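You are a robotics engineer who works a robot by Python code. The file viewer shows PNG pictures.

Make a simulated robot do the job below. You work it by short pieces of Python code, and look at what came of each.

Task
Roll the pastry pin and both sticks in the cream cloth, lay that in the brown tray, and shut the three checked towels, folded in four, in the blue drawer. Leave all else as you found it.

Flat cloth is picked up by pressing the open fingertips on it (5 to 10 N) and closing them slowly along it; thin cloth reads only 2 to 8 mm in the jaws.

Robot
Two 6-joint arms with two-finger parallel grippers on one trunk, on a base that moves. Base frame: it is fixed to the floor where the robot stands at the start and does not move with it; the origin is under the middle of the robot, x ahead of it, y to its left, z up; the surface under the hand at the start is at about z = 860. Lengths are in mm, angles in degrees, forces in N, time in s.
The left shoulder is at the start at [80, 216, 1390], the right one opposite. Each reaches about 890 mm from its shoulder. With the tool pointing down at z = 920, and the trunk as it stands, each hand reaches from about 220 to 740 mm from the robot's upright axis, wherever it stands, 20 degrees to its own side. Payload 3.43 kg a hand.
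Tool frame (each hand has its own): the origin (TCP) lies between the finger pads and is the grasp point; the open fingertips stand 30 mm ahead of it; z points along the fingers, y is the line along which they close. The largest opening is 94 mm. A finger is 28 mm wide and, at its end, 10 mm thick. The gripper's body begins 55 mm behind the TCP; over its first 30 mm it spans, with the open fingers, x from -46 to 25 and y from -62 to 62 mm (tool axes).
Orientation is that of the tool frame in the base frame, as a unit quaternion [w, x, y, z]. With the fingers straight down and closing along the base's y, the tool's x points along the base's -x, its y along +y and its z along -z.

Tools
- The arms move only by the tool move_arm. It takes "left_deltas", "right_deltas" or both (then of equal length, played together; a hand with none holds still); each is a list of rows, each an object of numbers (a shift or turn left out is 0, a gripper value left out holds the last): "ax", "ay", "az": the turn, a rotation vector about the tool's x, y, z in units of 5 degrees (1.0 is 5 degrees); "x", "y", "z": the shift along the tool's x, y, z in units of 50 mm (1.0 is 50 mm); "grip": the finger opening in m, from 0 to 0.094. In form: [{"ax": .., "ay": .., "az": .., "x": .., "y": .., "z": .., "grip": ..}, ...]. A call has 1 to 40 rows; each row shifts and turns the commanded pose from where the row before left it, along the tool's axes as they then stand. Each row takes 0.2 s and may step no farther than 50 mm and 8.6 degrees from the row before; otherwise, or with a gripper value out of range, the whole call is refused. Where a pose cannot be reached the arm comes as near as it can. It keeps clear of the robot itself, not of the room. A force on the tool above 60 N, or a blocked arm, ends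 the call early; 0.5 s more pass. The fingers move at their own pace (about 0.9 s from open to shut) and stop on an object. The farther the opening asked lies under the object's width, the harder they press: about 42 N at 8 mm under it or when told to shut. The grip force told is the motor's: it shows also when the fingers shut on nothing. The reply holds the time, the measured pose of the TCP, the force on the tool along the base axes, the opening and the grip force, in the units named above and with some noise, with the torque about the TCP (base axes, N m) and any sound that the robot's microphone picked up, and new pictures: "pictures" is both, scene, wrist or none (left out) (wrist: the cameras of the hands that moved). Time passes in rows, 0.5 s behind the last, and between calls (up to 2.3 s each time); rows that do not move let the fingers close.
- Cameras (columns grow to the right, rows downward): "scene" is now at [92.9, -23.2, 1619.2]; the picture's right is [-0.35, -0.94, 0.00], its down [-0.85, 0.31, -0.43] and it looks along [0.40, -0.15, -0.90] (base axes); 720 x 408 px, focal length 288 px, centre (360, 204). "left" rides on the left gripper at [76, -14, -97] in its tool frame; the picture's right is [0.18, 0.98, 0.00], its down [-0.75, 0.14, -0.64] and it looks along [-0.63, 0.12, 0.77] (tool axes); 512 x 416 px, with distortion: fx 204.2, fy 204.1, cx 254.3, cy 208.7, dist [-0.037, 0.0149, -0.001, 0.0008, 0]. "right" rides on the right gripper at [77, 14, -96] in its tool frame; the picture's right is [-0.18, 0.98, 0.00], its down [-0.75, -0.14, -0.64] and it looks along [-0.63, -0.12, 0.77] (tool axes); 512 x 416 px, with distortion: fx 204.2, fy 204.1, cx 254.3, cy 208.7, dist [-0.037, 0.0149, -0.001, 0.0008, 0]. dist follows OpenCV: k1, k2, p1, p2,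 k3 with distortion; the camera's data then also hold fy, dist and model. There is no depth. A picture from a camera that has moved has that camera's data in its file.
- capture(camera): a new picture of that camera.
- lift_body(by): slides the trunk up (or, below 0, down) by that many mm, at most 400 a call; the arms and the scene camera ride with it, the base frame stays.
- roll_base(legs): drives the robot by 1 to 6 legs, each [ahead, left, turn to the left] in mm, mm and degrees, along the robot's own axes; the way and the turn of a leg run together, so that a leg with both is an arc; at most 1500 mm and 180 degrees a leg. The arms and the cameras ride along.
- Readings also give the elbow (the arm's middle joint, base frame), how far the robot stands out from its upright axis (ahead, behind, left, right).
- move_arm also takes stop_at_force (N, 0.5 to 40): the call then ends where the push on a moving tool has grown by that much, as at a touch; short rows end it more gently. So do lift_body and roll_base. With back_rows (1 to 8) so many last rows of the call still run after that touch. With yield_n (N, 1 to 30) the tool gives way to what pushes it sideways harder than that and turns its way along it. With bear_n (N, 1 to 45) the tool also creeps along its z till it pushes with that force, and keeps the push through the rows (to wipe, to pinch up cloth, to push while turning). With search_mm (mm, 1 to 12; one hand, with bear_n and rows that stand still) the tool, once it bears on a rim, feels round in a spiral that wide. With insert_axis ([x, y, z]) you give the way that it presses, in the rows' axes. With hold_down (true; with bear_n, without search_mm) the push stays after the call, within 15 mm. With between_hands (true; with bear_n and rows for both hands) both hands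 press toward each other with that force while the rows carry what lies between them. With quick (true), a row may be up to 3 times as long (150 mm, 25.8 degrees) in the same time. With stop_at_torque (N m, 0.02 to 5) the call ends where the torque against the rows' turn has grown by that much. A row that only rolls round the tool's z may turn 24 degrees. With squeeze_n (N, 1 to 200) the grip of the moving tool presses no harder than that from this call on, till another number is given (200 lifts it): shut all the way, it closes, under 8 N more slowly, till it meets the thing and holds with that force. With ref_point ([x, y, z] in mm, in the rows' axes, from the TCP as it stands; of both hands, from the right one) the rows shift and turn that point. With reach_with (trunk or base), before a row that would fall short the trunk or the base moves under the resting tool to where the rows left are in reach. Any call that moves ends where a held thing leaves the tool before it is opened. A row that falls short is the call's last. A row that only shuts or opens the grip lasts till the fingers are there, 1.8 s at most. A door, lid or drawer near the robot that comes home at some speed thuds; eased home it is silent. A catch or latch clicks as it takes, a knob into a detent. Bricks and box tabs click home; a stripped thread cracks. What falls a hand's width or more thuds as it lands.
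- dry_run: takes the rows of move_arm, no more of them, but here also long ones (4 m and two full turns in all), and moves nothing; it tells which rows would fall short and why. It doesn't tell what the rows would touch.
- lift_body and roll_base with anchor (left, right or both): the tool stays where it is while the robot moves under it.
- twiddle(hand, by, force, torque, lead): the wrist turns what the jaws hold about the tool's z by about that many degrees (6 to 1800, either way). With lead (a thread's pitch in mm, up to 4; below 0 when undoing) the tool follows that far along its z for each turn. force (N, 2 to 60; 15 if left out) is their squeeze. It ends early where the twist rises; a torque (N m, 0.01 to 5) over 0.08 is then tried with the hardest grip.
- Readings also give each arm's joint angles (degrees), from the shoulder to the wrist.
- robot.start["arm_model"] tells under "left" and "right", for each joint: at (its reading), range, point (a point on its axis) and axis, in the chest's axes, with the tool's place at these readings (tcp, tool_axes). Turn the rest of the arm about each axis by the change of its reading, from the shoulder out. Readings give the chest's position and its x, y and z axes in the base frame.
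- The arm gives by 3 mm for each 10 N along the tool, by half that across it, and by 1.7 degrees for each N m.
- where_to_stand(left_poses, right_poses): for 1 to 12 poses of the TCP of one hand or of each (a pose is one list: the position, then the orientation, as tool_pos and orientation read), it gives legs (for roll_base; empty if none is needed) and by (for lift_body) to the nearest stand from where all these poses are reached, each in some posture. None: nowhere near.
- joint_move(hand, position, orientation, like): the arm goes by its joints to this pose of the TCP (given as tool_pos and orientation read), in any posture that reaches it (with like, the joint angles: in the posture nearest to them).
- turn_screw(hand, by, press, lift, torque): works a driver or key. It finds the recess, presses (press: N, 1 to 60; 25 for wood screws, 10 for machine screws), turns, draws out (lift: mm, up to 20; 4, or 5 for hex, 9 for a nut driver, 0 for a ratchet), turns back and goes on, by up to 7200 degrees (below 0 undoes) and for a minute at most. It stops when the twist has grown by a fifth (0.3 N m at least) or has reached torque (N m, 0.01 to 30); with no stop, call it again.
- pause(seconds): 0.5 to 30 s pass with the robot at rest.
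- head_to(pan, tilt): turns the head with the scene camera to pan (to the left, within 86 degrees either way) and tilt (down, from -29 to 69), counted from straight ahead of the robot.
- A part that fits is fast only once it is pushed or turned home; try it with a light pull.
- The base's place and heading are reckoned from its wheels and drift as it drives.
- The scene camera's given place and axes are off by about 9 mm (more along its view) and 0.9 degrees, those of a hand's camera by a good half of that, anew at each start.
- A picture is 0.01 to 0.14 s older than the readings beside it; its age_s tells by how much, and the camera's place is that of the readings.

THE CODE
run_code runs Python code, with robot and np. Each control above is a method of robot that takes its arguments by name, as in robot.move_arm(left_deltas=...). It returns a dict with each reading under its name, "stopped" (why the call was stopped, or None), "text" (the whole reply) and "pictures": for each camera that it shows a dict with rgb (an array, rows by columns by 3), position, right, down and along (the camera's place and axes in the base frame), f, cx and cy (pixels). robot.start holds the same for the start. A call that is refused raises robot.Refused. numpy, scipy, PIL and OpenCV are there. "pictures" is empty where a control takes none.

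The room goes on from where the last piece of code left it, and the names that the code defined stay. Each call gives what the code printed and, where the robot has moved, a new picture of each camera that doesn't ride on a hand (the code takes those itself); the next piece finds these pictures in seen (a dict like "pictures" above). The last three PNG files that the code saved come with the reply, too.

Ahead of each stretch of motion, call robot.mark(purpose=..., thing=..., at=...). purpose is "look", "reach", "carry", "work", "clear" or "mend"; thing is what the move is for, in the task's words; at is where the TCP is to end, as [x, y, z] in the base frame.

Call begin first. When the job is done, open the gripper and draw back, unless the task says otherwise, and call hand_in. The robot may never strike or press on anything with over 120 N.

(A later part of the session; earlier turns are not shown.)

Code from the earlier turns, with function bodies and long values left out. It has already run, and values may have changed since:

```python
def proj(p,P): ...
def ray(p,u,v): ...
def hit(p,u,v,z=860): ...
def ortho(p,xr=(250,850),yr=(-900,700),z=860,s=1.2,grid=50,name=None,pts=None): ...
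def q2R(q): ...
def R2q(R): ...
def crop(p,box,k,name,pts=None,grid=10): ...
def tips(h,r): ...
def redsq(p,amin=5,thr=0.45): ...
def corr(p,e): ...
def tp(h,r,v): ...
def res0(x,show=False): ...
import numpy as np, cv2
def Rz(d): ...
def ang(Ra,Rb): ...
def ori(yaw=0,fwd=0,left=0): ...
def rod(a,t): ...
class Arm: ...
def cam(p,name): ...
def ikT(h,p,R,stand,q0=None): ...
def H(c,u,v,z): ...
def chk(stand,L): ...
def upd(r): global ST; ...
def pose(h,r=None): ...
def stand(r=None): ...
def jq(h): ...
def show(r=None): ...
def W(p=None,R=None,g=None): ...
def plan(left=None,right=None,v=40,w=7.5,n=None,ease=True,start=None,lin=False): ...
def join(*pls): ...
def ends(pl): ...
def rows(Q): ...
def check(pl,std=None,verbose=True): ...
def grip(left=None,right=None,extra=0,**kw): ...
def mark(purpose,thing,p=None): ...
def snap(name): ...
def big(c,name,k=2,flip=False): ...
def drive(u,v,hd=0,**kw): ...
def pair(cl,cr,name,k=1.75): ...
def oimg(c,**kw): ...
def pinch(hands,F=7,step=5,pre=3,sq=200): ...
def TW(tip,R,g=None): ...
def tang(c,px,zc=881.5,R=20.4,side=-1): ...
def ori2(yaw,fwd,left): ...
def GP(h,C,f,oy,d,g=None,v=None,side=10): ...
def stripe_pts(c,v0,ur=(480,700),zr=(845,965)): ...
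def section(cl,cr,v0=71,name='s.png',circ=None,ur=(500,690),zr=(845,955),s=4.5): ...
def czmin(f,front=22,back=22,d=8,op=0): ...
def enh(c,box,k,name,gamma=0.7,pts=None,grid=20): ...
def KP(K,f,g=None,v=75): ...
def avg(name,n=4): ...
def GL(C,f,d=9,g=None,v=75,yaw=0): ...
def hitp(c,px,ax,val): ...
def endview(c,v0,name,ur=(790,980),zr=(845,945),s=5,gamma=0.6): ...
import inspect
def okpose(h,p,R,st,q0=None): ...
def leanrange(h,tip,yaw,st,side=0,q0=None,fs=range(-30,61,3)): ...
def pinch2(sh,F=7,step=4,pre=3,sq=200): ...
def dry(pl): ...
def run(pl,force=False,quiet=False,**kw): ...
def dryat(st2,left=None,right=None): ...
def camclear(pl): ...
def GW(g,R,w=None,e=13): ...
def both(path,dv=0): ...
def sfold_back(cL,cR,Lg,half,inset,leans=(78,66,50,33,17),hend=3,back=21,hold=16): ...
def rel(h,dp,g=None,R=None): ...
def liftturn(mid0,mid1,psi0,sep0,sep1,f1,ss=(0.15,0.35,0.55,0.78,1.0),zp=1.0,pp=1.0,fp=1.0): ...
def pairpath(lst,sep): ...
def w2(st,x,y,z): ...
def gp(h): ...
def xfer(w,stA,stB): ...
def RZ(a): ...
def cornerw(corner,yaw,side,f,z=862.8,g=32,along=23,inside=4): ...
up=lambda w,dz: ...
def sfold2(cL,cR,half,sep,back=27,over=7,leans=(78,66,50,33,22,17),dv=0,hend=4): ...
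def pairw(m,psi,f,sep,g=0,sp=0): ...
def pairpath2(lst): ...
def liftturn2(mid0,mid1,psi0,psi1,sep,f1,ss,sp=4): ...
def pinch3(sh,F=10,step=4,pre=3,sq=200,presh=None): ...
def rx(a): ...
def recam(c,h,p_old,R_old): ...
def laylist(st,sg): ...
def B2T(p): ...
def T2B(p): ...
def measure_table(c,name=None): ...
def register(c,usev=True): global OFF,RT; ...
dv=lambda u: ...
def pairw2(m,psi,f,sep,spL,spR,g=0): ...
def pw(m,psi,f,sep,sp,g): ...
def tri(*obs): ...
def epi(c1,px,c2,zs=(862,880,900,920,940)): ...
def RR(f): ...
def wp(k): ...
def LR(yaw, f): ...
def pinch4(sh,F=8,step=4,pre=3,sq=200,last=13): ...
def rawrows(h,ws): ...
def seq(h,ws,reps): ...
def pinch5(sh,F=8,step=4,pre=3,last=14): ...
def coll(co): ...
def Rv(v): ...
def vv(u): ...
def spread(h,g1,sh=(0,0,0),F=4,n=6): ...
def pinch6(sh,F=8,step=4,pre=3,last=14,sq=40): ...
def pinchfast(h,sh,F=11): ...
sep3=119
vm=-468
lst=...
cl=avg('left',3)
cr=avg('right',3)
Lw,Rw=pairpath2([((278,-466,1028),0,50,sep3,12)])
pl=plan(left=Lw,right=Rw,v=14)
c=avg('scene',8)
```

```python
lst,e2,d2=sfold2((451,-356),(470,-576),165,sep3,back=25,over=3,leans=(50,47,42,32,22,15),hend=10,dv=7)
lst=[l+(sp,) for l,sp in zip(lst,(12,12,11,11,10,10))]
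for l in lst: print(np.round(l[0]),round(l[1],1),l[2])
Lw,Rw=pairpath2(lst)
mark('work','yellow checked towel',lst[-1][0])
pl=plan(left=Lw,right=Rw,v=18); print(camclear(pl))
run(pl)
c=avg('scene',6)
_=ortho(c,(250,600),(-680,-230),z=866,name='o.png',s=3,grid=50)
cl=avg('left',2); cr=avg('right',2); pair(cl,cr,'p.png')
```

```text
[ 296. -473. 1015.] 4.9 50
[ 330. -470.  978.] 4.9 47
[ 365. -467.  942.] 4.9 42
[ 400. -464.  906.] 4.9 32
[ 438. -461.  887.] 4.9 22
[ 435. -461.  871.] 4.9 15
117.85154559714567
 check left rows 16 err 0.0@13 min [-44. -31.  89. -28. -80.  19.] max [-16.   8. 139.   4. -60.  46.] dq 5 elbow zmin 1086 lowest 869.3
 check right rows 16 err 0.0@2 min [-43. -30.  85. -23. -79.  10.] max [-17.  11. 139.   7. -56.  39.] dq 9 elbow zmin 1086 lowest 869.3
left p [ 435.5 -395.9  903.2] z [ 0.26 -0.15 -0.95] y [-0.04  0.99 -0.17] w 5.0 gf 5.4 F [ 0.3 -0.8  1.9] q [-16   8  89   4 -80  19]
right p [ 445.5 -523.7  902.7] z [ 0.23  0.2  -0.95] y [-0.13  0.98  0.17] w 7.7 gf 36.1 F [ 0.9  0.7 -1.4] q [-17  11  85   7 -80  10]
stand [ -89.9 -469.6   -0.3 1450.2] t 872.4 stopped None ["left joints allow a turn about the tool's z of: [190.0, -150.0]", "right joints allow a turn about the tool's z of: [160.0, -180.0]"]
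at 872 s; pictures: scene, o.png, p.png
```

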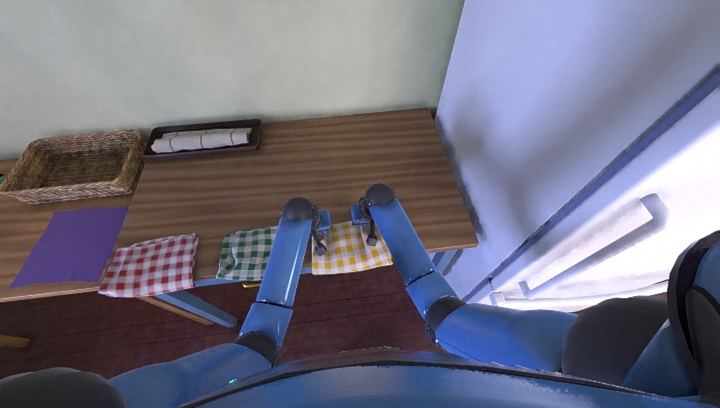

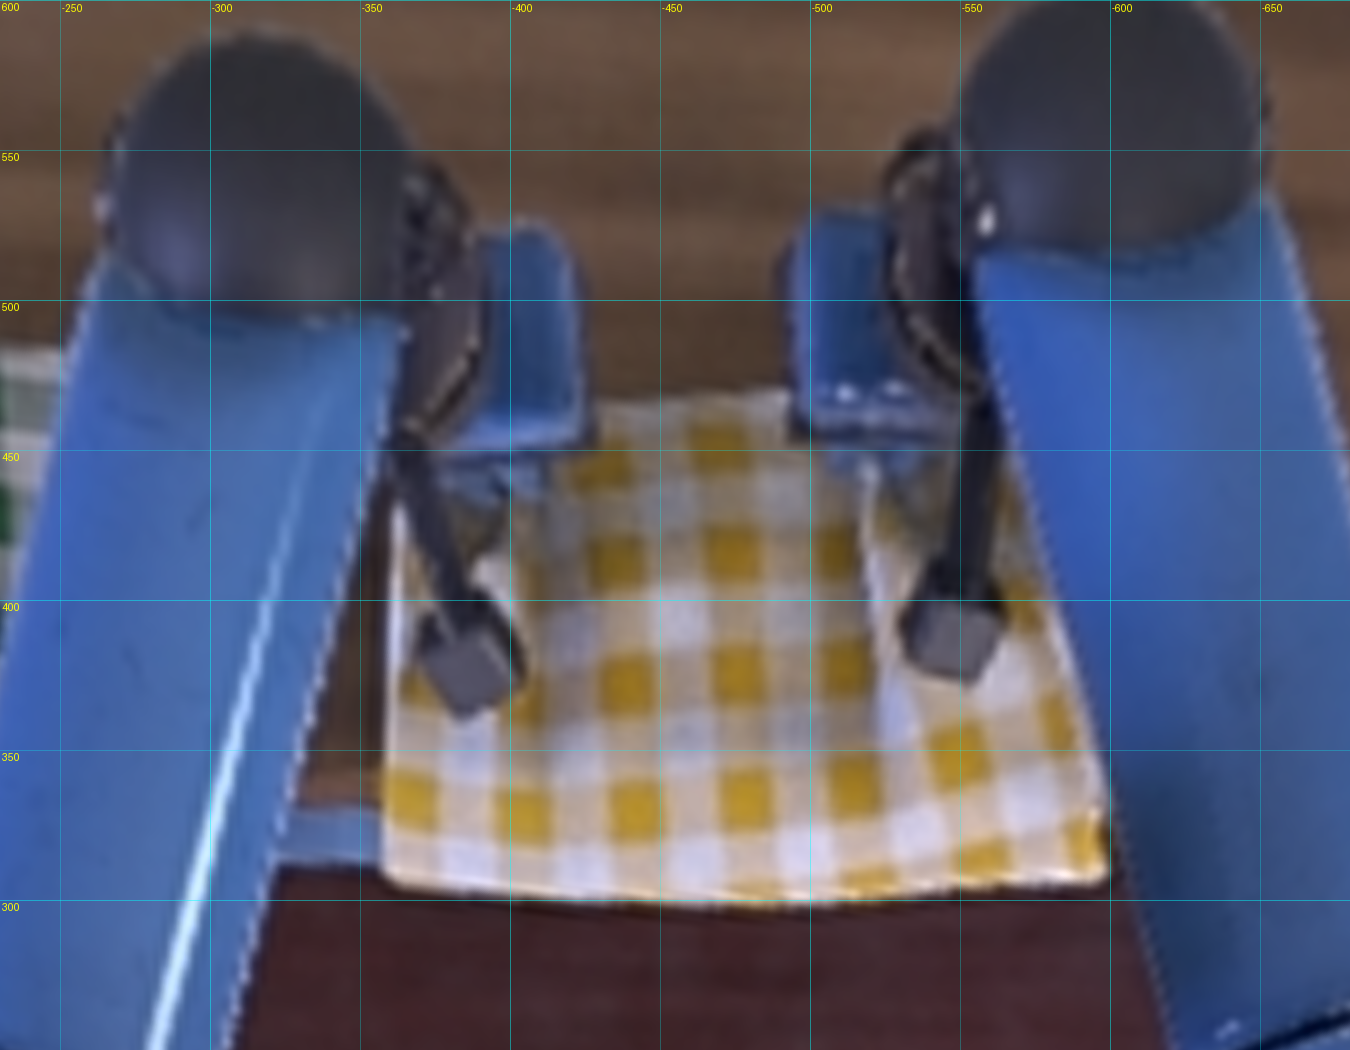

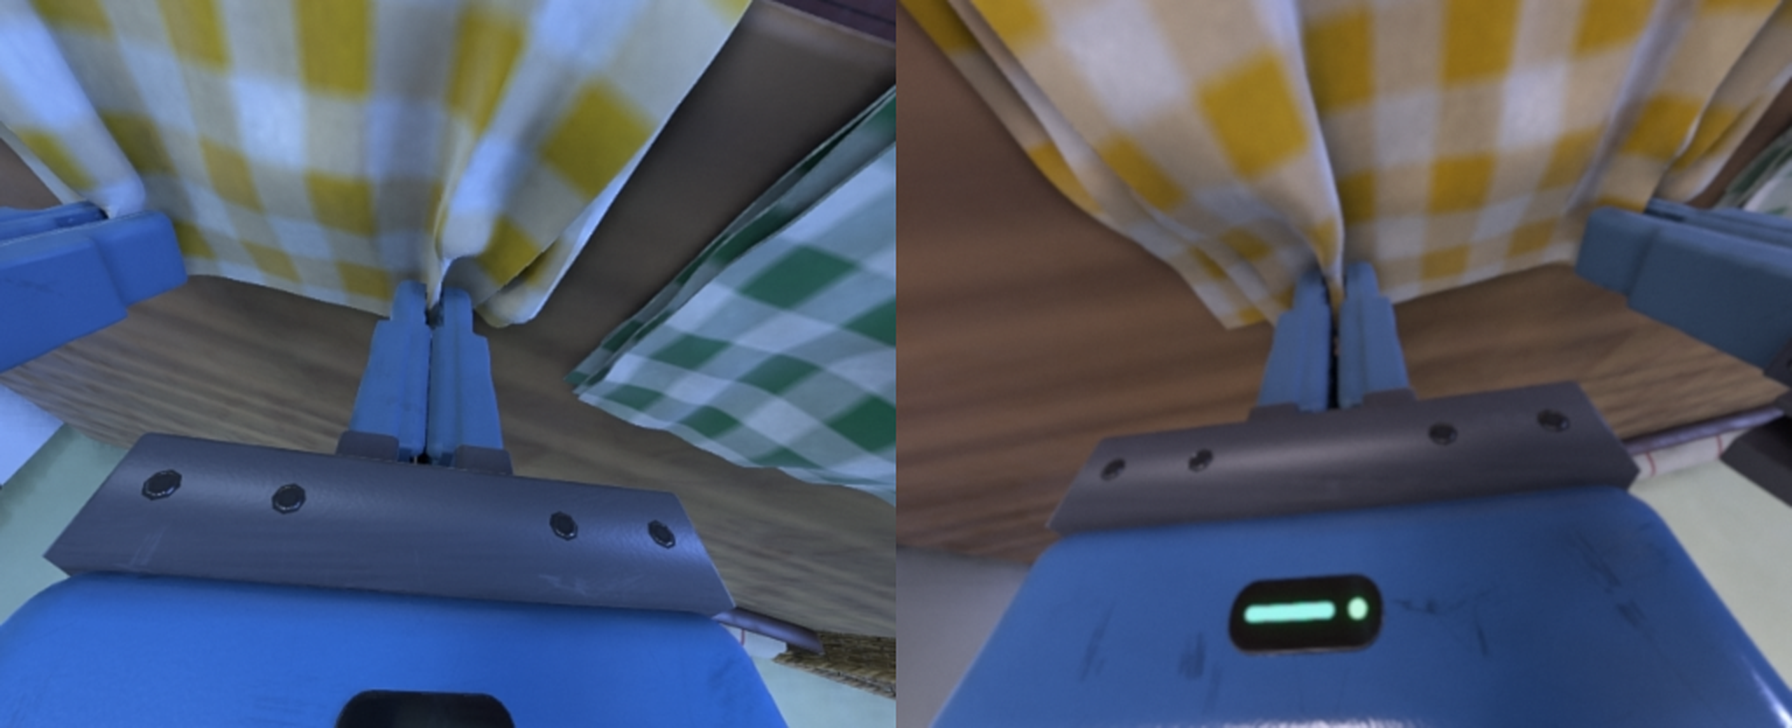

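```python
mark('clear','yellow checked towel',(440,-460,950))
e3=np.array([e2[0],e2[1],0]); Bm=RZ(4.9)@ori(0,12)
def relz(h,sg,tr,g):
    p,R=pose(h)[:2]; tip=p+30*R[:,2]; t=tip.copy(); t[2]=868.6
    Rf=Bm@rx(4*sg)
    return [TW(t,Bm@rx(10*sg),0),TW(t+sg*tr*e3,Rf,g),TW(t+sg*tr*e3+[0,0,1],Rf,g),TW(t+sg*(tr+4)*e3+[0,0,50],Rf,g)]
L=relz('left',1,19,44); Rw=relz('right',-1,24,56)
run({'left':seq('left',L,[2,6,1,3]),'right':seq('right',Rw,[2,6,1,3])})
c=avg('scene',6)
_=ortho(c,(250,600),(-680,-230),z=866,name='o.png',s=3,grid=50)
cl=avg('left',2); cr=avg('right',2); pair(cl,cr,'p.png')
```

```text
check left rows 12 err 0.1@2 min [-16.   8.  87.  -1. -93.  19.] max [-15.  10.  95.   5. -80.  20.] dq 3 elbow zmin 1096 lowest 863.3
 check right rows 12 err 0.1@2 min [-17.  11.  82.   2. -92.  10.] max [-16.  13.  91.   8. -79.  11.] dq 3 elbow zmin 1102 lowest 862.9
left p [ 434.9 -375.6  947.6] z [ 0.22 -0.05 -0.98] y [-0.07  1.   -0.07] w 44.2 gf 0.0 F [-0.2  0.2 -1.1] q [-15  10  95   0 -92  20]
right p [ 448.3 -548.4  947.6] z [ 0.2   0.08 -0.98] y [-0.1   0.99  0.07] w 56.4 gf 0.1 F [ 1.6  1.4 -3.3] q [-16  13  91   1 -92  11]
stand [ -90.2 -469.4   -0.3 1450.1] t 875.3 stopped None ["left joints allow a turn about the tool's z of: [190.0, -150.0]", "right joints allow a turn about the tool's z of: [160.0, -180.0]"]
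at 875 s; pictures: scene, o.png, p.png
```

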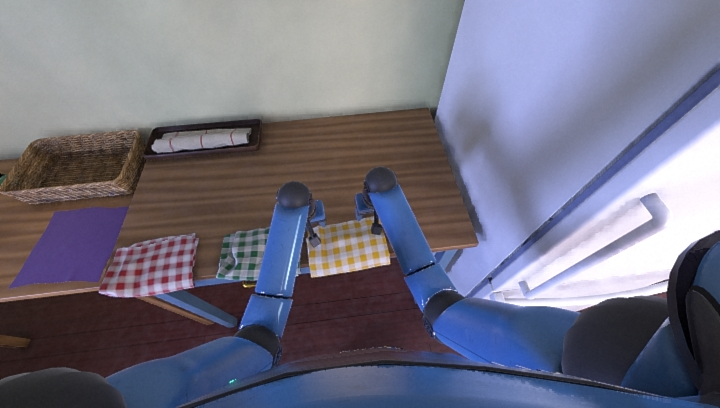

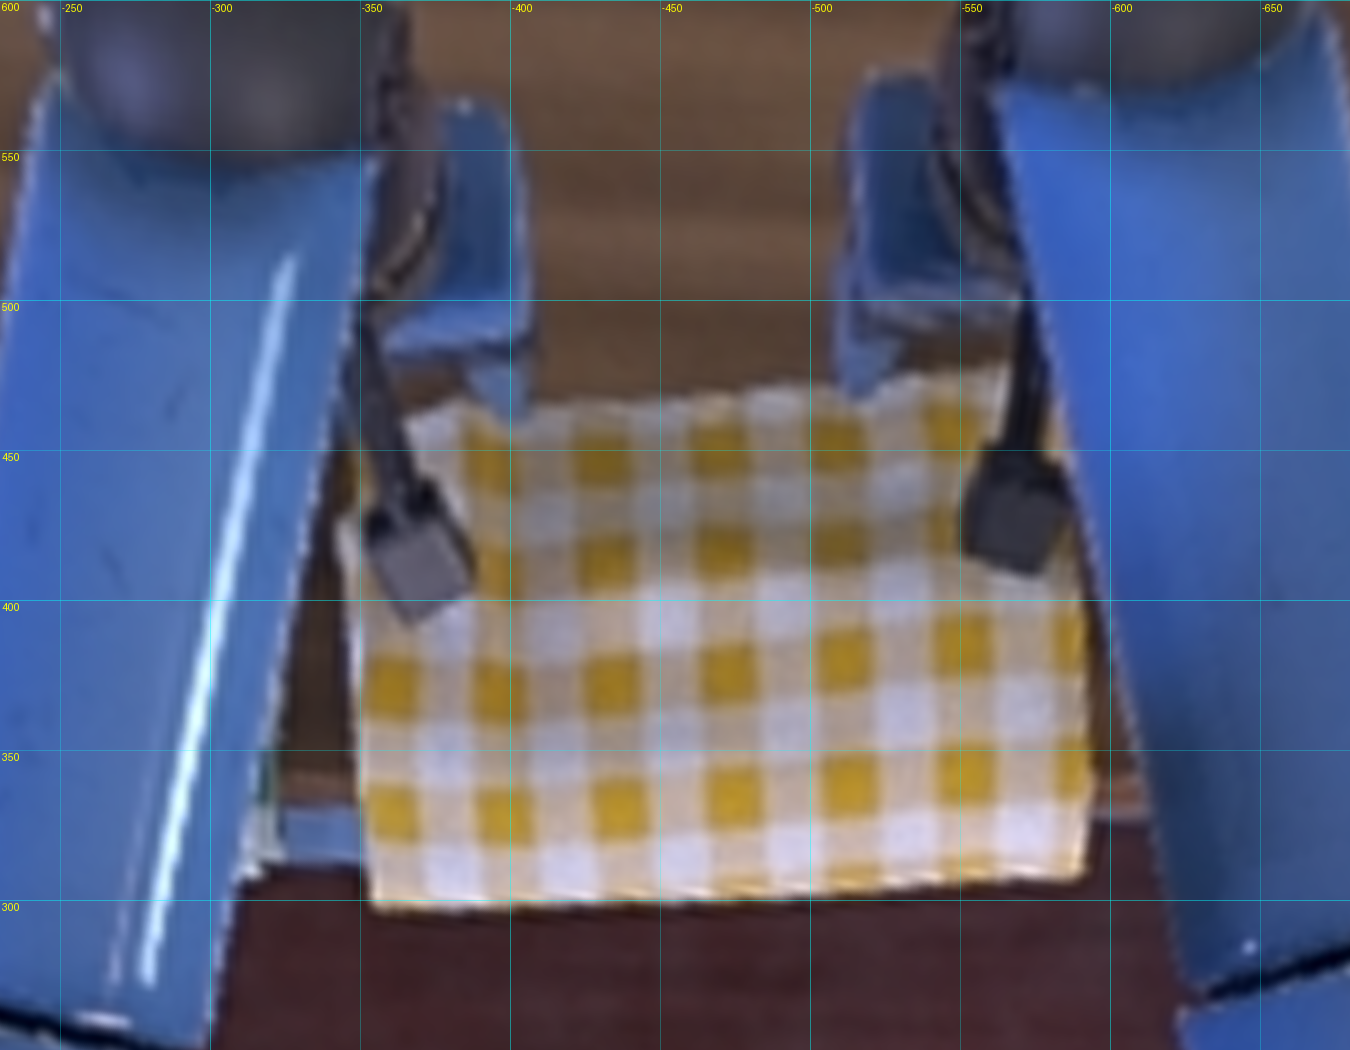

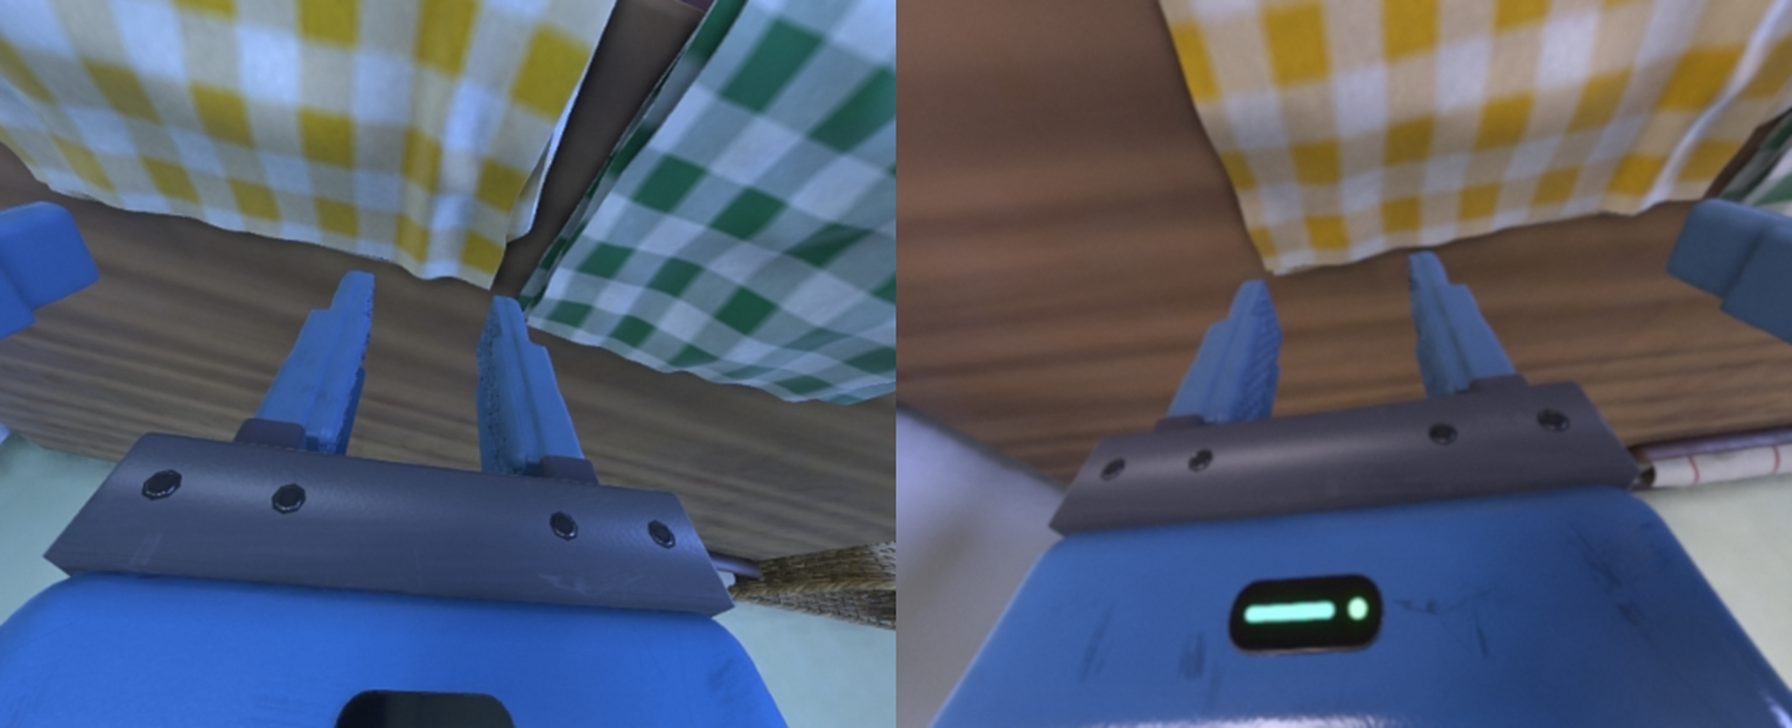

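```python
c=avg('scene',4); big(c,'s.png',2); show()
print(ST['text'])
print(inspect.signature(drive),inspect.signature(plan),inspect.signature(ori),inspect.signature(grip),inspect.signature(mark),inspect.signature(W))
print(np.round(ori(0,0),2)); print(np.round(ori(0,60),2)); print(np.round(ori(90,60),2))
print(robot.start['arm_model'])
```

```text
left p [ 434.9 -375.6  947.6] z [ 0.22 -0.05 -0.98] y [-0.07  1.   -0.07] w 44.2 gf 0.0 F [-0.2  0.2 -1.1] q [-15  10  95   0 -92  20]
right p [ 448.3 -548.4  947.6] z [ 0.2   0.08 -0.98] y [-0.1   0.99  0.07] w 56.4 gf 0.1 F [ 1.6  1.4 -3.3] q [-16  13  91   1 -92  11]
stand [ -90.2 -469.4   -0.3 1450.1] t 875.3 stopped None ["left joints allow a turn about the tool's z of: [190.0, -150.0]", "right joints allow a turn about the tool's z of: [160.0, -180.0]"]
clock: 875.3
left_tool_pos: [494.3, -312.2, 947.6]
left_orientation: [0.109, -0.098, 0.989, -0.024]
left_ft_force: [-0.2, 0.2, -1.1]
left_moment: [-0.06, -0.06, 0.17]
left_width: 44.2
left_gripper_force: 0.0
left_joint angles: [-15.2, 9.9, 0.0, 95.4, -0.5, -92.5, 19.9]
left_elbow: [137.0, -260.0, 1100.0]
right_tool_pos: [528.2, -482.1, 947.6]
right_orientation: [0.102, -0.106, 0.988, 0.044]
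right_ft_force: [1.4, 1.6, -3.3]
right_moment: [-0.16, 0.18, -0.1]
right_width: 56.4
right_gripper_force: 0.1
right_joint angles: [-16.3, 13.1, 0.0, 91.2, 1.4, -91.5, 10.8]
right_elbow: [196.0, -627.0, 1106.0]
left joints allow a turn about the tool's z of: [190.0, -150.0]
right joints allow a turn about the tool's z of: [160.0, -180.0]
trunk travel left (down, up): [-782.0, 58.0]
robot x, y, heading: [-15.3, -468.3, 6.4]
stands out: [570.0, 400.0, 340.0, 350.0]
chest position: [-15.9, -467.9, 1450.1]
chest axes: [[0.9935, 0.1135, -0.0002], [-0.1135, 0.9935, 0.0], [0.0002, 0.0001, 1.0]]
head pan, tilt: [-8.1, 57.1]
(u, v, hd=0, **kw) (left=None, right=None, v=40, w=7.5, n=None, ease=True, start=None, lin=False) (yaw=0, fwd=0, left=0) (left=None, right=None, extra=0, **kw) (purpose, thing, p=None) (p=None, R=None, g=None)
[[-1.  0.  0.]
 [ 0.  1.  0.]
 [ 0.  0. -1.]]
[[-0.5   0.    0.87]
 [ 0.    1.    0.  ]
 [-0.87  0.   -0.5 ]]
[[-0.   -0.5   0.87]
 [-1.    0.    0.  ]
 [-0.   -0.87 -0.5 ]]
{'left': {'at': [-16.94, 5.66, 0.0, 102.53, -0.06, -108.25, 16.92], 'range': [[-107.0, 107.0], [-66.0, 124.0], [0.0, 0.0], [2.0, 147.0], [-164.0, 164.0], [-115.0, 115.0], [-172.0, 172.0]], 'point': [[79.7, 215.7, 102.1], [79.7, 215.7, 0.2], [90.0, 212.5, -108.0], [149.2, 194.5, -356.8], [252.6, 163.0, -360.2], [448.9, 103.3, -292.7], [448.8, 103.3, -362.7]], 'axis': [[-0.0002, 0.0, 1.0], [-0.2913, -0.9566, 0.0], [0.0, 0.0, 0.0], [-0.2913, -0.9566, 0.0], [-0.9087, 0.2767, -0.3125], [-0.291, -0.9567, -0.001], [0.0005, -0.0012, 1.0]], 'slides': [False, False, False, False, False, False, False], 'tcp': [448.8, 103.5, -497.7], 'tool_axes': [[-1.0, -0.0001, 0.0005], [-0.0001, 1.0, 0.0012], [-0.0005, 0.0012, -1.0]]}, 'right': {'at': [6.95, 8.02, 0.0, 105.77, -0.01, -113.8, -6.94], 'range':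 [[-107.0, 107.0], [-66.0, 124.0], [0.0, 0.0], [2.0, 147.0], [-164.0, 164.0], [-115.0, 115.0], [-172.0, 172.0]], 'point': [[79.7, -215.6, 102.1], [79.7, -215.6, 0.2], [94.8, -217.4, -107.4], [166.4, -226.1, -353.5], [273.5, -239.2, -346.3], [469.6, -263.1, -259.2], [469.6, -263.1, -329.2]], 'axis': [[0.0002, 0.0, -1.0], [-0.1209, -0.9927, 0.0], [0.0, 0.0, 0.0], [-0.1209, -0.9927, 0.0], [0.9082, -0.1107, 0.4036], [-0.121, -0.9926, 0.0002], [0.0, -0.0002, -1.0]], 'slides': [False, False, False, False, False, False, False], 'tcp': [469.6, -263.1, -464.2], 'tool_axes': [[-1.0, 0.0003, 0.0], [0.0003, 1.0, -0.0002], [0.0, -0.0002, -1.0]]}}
at 875 s; pictures: s.png
```

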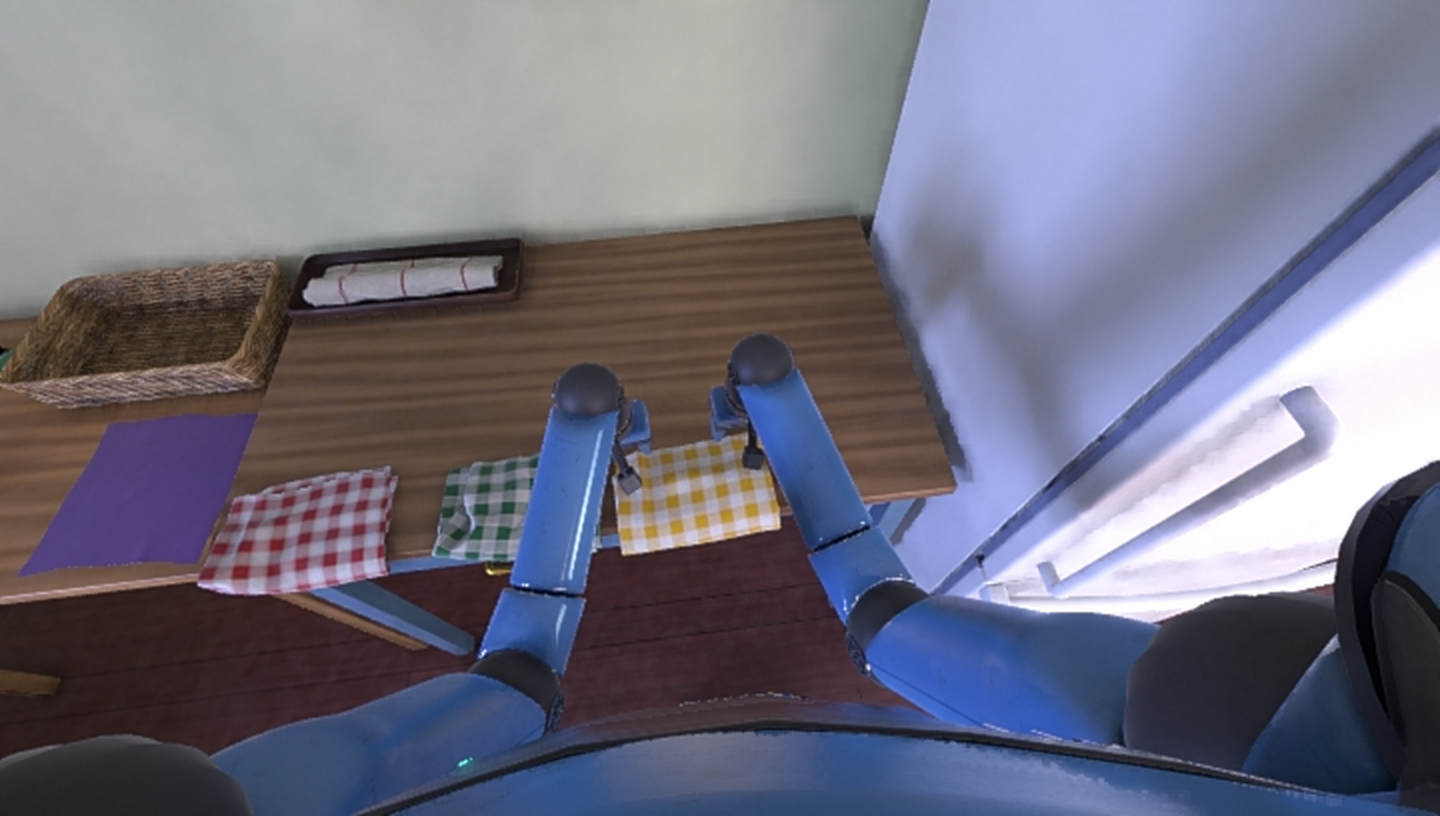

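```python
def CL(pitch,h,yaw=0,cam_out=True):
    """tool pitched 'pitch' below horizontal, pointing +u (yawed), closing in the vertical plane; camera outward"""
    z=np.array([np.cos(np.radians(pitch)),0,-np.sin(np.radians(pitch))])
    s=(1 if h=='left' else -1)*(1 if cam_out else -1)
    x=np.array([0,s,0.]); y=np.cross(z,x)
    return RZ(yaw)@np.stack([x,y,z],1)
print(np.round(CL(30,'left'),2)); print(np.round(CL(30,'right'),2))
st=stand()
for du in (300,250,200,150,100,50):
    t=dryat((st[0],st[1],0,1300),left=[W([st[0]+400,st[1]+100,900],ori(0,0),0),W([st[0]+du,st[1],760],ori(0,0),0)])
    print(du,t[:260].replace('\n',' | '))
print()
for u0 in (-200,-260):
  for zt in (1450,1380,1300):
    for pit in (15,25):
        R=CL(pit,'left')
        t=dryat((u0,-400,0,zt),left=[W([260,-183,790],R,0),W([325,-183,753],R,0),W([200,-183,753],R,0),W([100,-183,753],R,0),W([30,-183,753],R,0),W([-30,-183,753],R,0)])
        print(u0,zt,pit,t[:200].replace('\n',' | '))
```

```text
[[ 0.    0.5   0.87]
 [ 1.    0.    0.  ]
 [ 0.    0.87 -0.5 ]]
[[ 0.   -0.5   0.87]
 [-1.    0.    0.  ]
 [ 0.   -0.87 -0.5 ]]
300 left hand would fall short: row 1, 2 (row 1: joint 5 at its end (1 is at the shoulder); short by 56.0 mm and 4.0 degrees; another posture of the arm reaches the last pose; with reach_with the robot looks for a place from which the rows are in reach)
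250 left hand would fall short: row 1, 2 (row 1: joint 5 at its end (1 is at the shoulder); short by 56.0 mm and 4.0 degrees; another posture of the arm reaches the last pose; with reach_with the robot looks for a place from which the rows are in reach)
200 left hand would fall short: row 1, 2 (row 1: joint 5 at its end (1 is at the shoulder); short by 56.0 mm and 4.0 degrees; another posture of the arm reaches the last pose; with reach_with the robot looks for a place from which the rows are in reach)
150 left hand would fall short: row 1, 2 (row 1: joint 5 at its end (1 is at the shoulder); short by 56.0 mm and 4.0 degrees; no clear posture reaches the last pose from here; it does with the base -100.0 mm ahead and 0.0 to the left; it does with the tool turned 
100 left hand would fall short: row 1, 2 (row 1: joint 5 at its end (1 is at the shoulder); short by 56.0 mm and 4.0 degrees; no clear posture reaches the last pose from here; it does with the base -100.0 mm ahead and 0.0 to the left; with reach_with the robot loo
50 left hand would fall short: row 1, 2 (row 1: joint 5 at its end (1 is at the shoulder); short by 56.0 mm and 4.0 degrees; no clear posture reaches the last pose from here; it does with the base -200.0 mm ahead and 0.0 to the left; with reach_with the robot loo

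-200 1450 15 left hand would fall short: row 1, 2, 3, 4, 5, 6 (row 1: joint 4 at its end (1 is at the shoulder); short by 9.0 mm and 5.0 degrees; another posture of the arm reaches the last pose; with reach_with t
-200 1450 25 left hand would fall short: row 1, 2, 3, 4, 5, 6 (row 1: joint 4 at its end (1 is at the shoulder); short by 4.0 mm and 2.0 degrees; another posture of the arm reaches the last pose; with reach_with t
-200 1380 15 left hand would fall short: row 1, 2, 3, 4, 5, 6 (row 1: joint 4 at its end (1 is at the shoulder); short by 4.0 mm and 2.0 degrees; another posture of the arm reaches the last pose; with reach_with t
-200 1380 25 every row is in reach
-200 1300 15 every row is in reach
-200 1300 25 every row is in reach
-260 1450 15 left hand would fall short: row 1, 2, 3, 4, 5, 6 (row 1: joint 4 at its end (1 is at the shoulder); short by 10.0 mm and 5.0 degrees; another posture of the arm reaches the last pose; with reach_with 
-260 1450 25 left hand would fall short: row 1, 2, 3, 4, 5, 6 (row 1: joint 4 at its end (1 is at the shoulder); short by 4.0 mm and 2.0 degrees; another posture of the arm reaches the last pose; with reach_with t
-260 1380 15 left hand would fall short: row 1, 2, 3, 4, 5, 6 (row 1: joint 4 at its end (1 is at the shoulder); short by 4.0 mm and 2.0 degrees; another posture of the arm reaches the last pose; with reach_with t
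-260 1380 25 every row is in reach
-260 1300 15 every row is in reach
-260 1300 25 every row is in reach
at 875 s; pictures: scene
```

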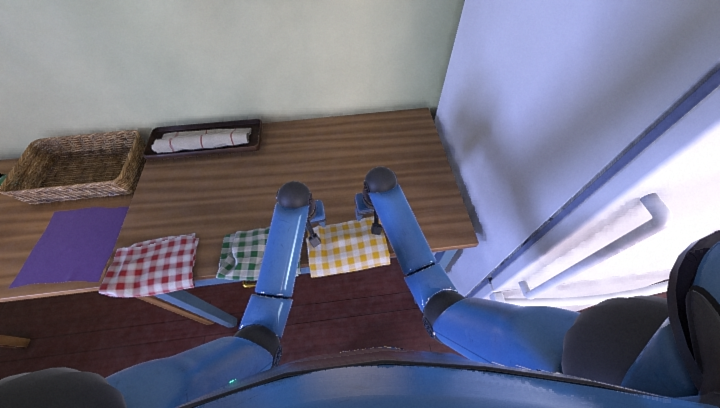

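```python
st=stand()
for du in (300,250,200,170,140,110,80):
    R=CL(35,'left',yaw=-60)
    t=dryat((st[0],st[1],0,1350),left=[W([st[0]+450,st[1]+200,900],CL(45,'left',-20),0),W([st[0]+350,st[1]+100,760],R,0),W([st[0]+du,st[1]+100,760],R,0),W([st[0]+du,st[1],760],R,0)])
    print(du,t[:300].replace('\n',' | '))
cl=avg('left',2); cr=avg('right',2); _=pair(cl,cr,'p.png')
```

```text
300 left hand would fall short: row 2, 3, 4 (row 2: joint 6 at its end (1 is at the shoulder); short by 30.0 mm and 6.0 degrees; another posture of the arm reaches the last pose; with reach_with the robot looks for a place from which the rows are in reach)
250 left hand would fall short: row 2, 3, 4 (row 2: joint 6 at its end (1 is at the shoulder); short by 30.0 mm and 6.0 degrees; another posture of the arm reaches the last pose; with reach_with the robot looks for a place from which the rows are in reach)
200 left hand would fall short: row 2, 3, 4 (row 2: joint 6 at its end (1 is at the shoulder); short by 30.0 mm and 6.0 degrees; no clear posture reaches the last pose from here; it does with the base -71.0 mm ahead and 71.0 to the left; it does with the tool turned by [12.0, 9.0, 0.0] degrees about the
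170 left hand would fall short: row 2, 3, 4 (row 2: joint 6 at its end (1 is at the shoulder); short by 30.0 mm and 6.0 degrees; no clear posture reaches the last pose from here; it does with the base -71.0 mm ahead and 71.0 to the left; it does with the tool turned by [-12.0, -1.0, -9.0] degrees about 
140 left hand would fall short: row 2, 3, 4 (row 2: joint 6 at its end (1 is at the shoulder); short by 30.0 mm and 6.0 degrees; no clear posture reaches the last pose from here; it does with the base -100.0 mm ahead and 0.0 to the left; it does with the tool turned by [-10.0, 14.0, -25.0] degrees about
110 left hand would fall short: row 2, 3, 4 (row 2: joint 6 at its end (1 is at the shoulder); short by 30.0 mm and 6.0 degrees; no clear posture reaches the last pose from here; it does with the base -100.0 mm ahead and 0.0 to the left; with reach_with the robot looks for a place from which the rows ar
80 left hand would fall short: row 2, 3, 4 (row 2: joint 6 at its end (1 is at the shoulder); short by 30.0 mm and 6.0 degrees; no clear posture reaches the last pose from here; it does with the base -200.0 mm ahead and 0.0 to the left; with reach_with the robot looks for a place from which the rows ar
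at 875 s; pictures: scene, p.png
```

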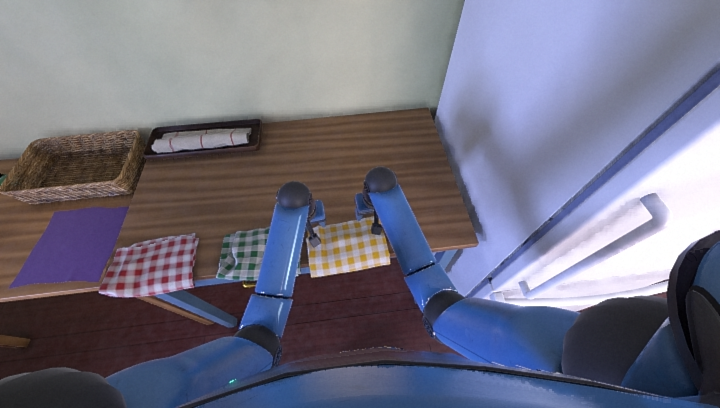

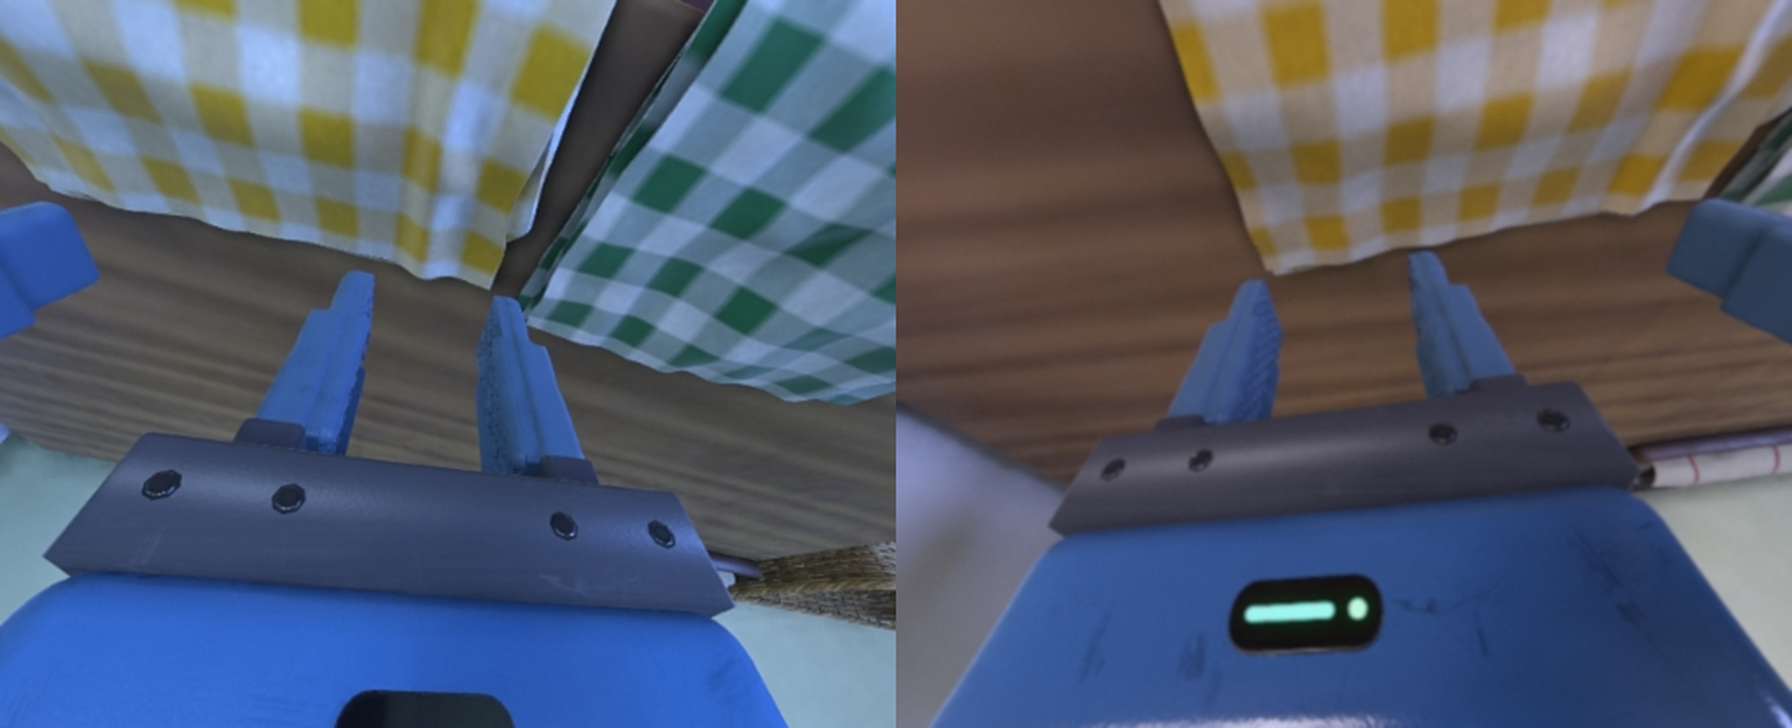

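```python
import os,glob,time
fs=sorted(glob.glob('*.png'),key=os.path.getmtime); print(fs)
L=[]
for k,v_ in list(globals().items()):
    if isinstance(v_,dict) and 'rgb' in v_ and 'along' in v_:
        if v_['rgb'].shape[1]==720:
            L.append((k,np.round(v_['position']).tolist(),np.round(v_['along'],2).tolist()))
for l in L: print(l)
```

```text
['scene.png', 'left.png', 'right.png', 'c.png', 'b.png', 'a.png', 'el.png', 'er.png', 'ev2.png', 'ev0.png', 'ev.png', 'es.png', 'e3.png', 'e1.png', 'e2.png', 'o1.png', 'o2.png', 'l.png', 'r.png', 'e.png', 'o.png', 's.png', 'p.png']
('S0', [93.0, -23.0, 1619.0], [0.4, -0.15, -0.9])
('Sc', [92.0, -17.0, 1620.0], [0.4, -0.12, -0.91])
('S1', [73.0, -74.0, 1639.0], [0.32, -0.56, -0.77])
('S2', [105.0, 27.0, 1631.0], [0.54, 0.2, -0.82])
('S1c', [76.0, -68.0, 1638.0], [0.34, -0.54, -0.77])
('S2c', [100.0, 32.0, 1631.0], [0.52, 0.22, -0.83])
('c2', [103.0, 16.0, 1631.0], [0.55, 0.14, -0.83])
('c0', [88.0, -30.0, 1620.0], [0.38, -0.18, -0.91])
('cS', [248.0, -49.0, 1591.0], [0.52, 0.21, -0.83])
('c', [14.0, -474.0, 1689.0], [0.53, -0.05, -0.85])
('cs', [32.0, 23.0, 1686.0], [0.49, 0.05, -0.87])
('cc', [221.0, -409.0, 1692.0], [0.56, -0.09, -0.83])
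at 875 s; pictures: none, as the robot has not moved
```

```python
mark('reach','blue drawer',[260,-183,790])
r=drive(-250,-400,0); show()
c=avg('scene',4); big(c,'s.png',2)
k,u0_,hv=measure_table(c)
_=ortho(c,(200,560),(-650,300),z=860,s=1.6,grid=50,name='o.png')
```

```text
left p [ 273.8 -304.6  948.2] z [ 0.22 -0.05 -0.98] y [-0.07  0.99 -0.07] w 44.2 gf 0.0 F [0.3 1.3 0.1] q [-15  10  95   0 -92  20]
right p [ 288.1 -476.9  948.4] z [ 0.2   0.09 -0.98] y [-0.1   0.99  0.07] w 56.4 gf 0.0 F [ 1.1  0.5 -2.2] q [-16  13  91   1 -92  11]
stand [-251.7 -398.8   -0.2 1450.2] t 877.4 stopped None []
left p [ 273.8 -304.6  948.2] z [ 0.22 -0.05 -0.98] y [-0.07  0.99 -0.07] w 44.2 gf 0.0 F [0.3 1.3 0.1] q [-15  10  95   0 -92  20]
right p [ 288.1 -476.9  948.4] z [ 0.2   0.09 -0.98] y [-0.1   0.99  0.07] w 56.4 gf 0.0 F [ 1.1  0.5 -2.2] q [-16  13  91   1 -92  11]
stand [-251.7 -398.8   -0.2 1450.2] t 877.4 stopped None []
edge n 65 v range -846.5 -14.5 u at v=-183: 345.2 slope deg 0.42 handle None None
at 877 s; pictures: scene, s.png, o.png
```

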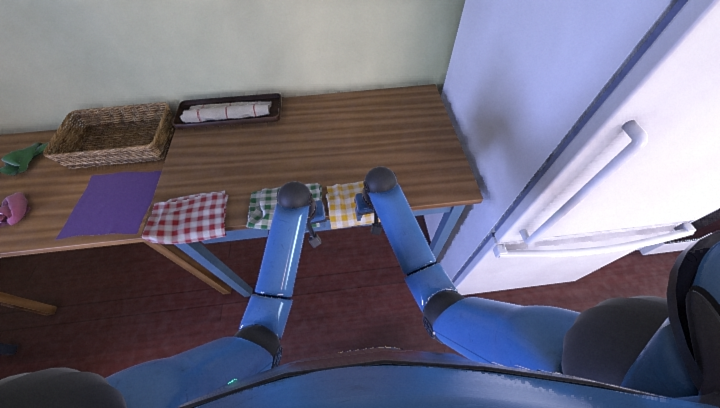

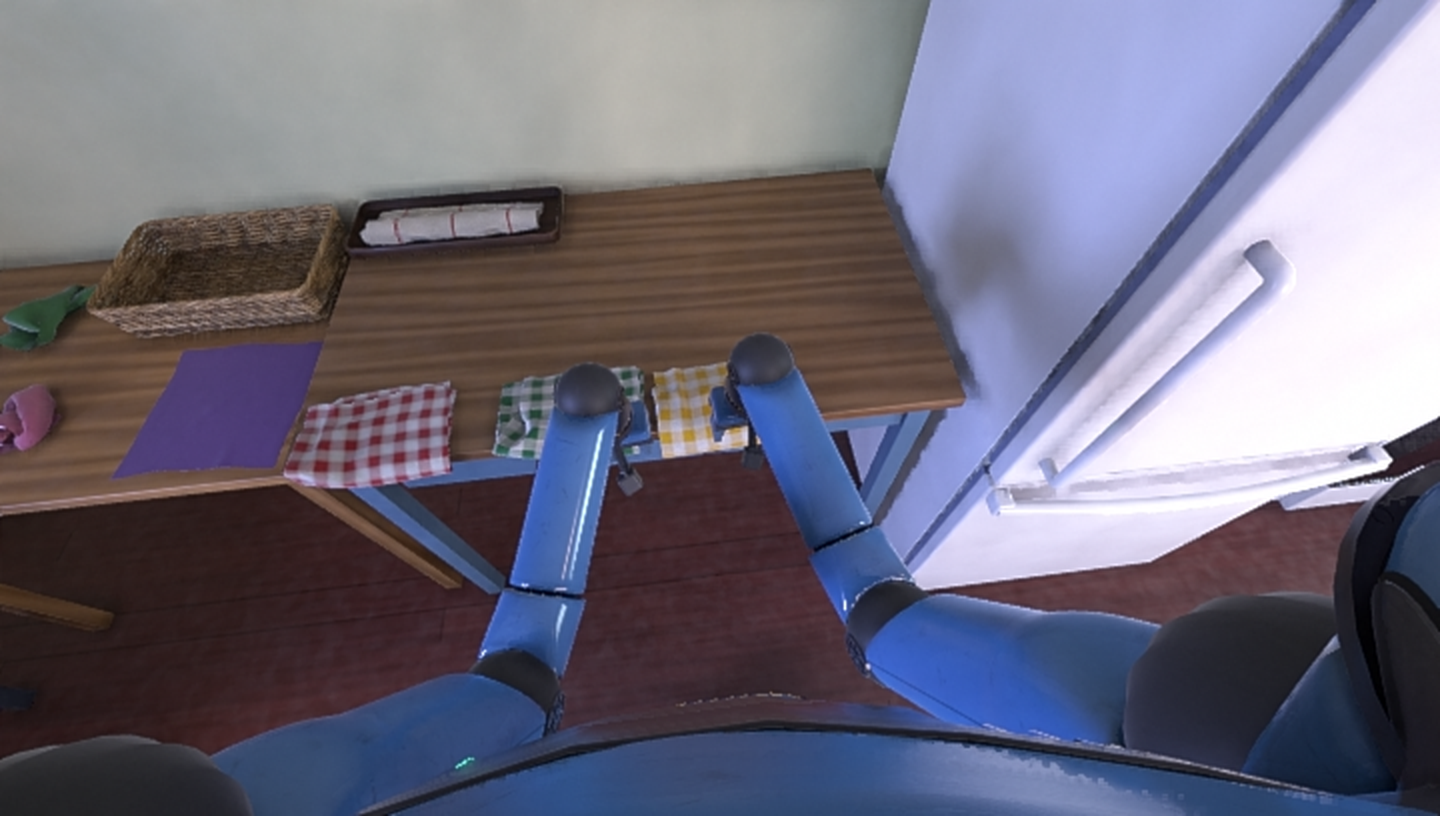

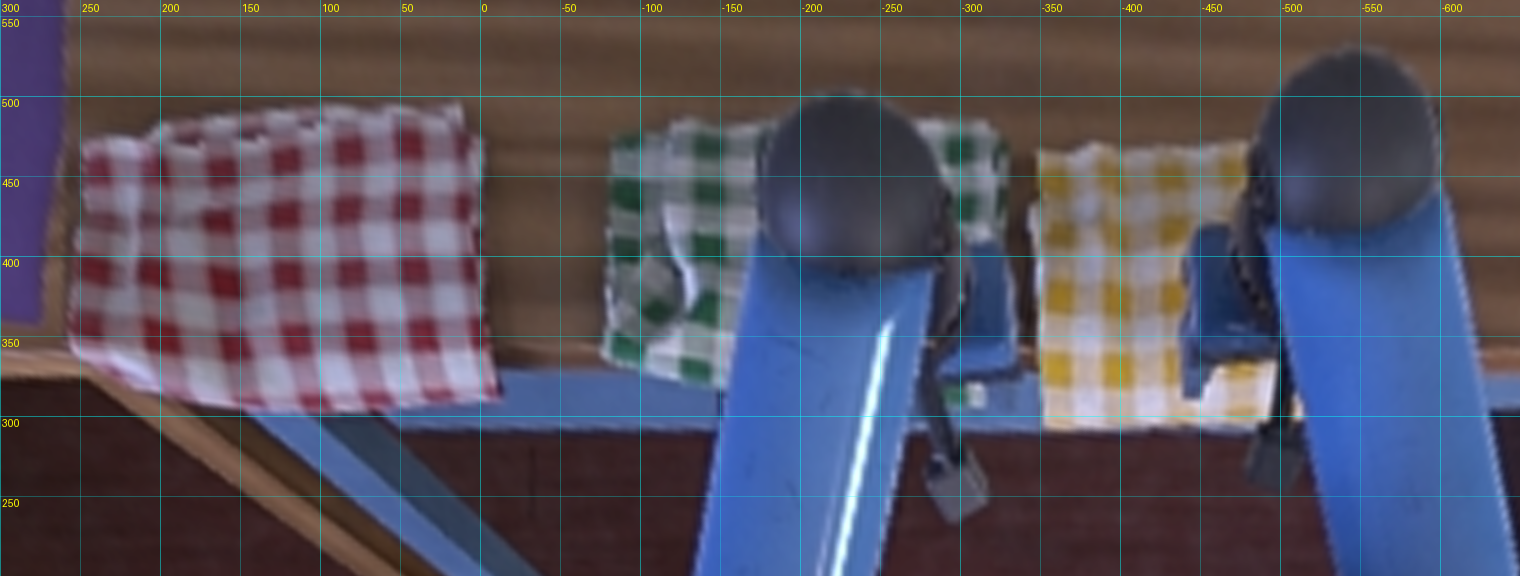

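```python
cS1=c
cl1=avg('left',3); cr1=avg('right',3); _=pair(cl1,cr1,'p.png')
_=ortho(cl1,(250,420),(-330,-40),z=753,s=4,grid=20,name='o.png')
for zt in (1380,1340,1300):
    st2=(-251.7,-398.8,0,zt)
    print(zt,'handle',dryat(st2,left=[W([240,-183,785],CL(20,'left'),0),W([320,-183,755],CL(20,'left'),0),W([150,-183,755],CL(20,'left'),0),W([-10,-183,755],CL(20,'left'),0),W([-50,-183,770],CL(20,'left'),0),W([-50,-200,900],CL(20,'left'),0)])[:200])
    def both(u,vc,z,pit,sp=75,yw=6):
        return W([u,vc+sp,z],CL(pit,'left',-yw),0),W([u,vc-sp,z],CL(pit,'right',yw),0)
    P=[both(240,-469,890,20),both(313,-469,874,20),both(300,-440,920,30),both(300,-330,900,60),both(250,-325,800,70),both(150,-325,740,70),both(130,-325,860,70)]
    print(zt,'yellow',dryat(st2,left=[p[0] for p in P],right=[p[1] for p in P])[:400])
```

```text
1380 handle left hand would fall short: row 1, 2, 3, 4, 5, 6 (row 1: the arm can't take that pose from this posture; short by 6.0 mm and 4.0 degrees; no clear posture reaches the last pose from here; it does with
1380 yellow every row is in reach
1340 handle left hand would fall short: row 6 (row 6: the arm would meet the robot's body; short by 19.0 mm and 0.0 degrees; no clear posture reaches the last pose from here; it does with the base -100.0 mm ahead
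1340 yellow every row is in reach
1300 handle left hand would fall short: row 6 (row 6: joint 2 at its end (1 is at the shoulder); short by 53.0 mm and 0.0 degrees; no clear posture reaches the last pose from here; it does with the base -100.0 mm
1300 yellow every row is in reach
at 877 s; pictures: scene, p.png, o.png
```

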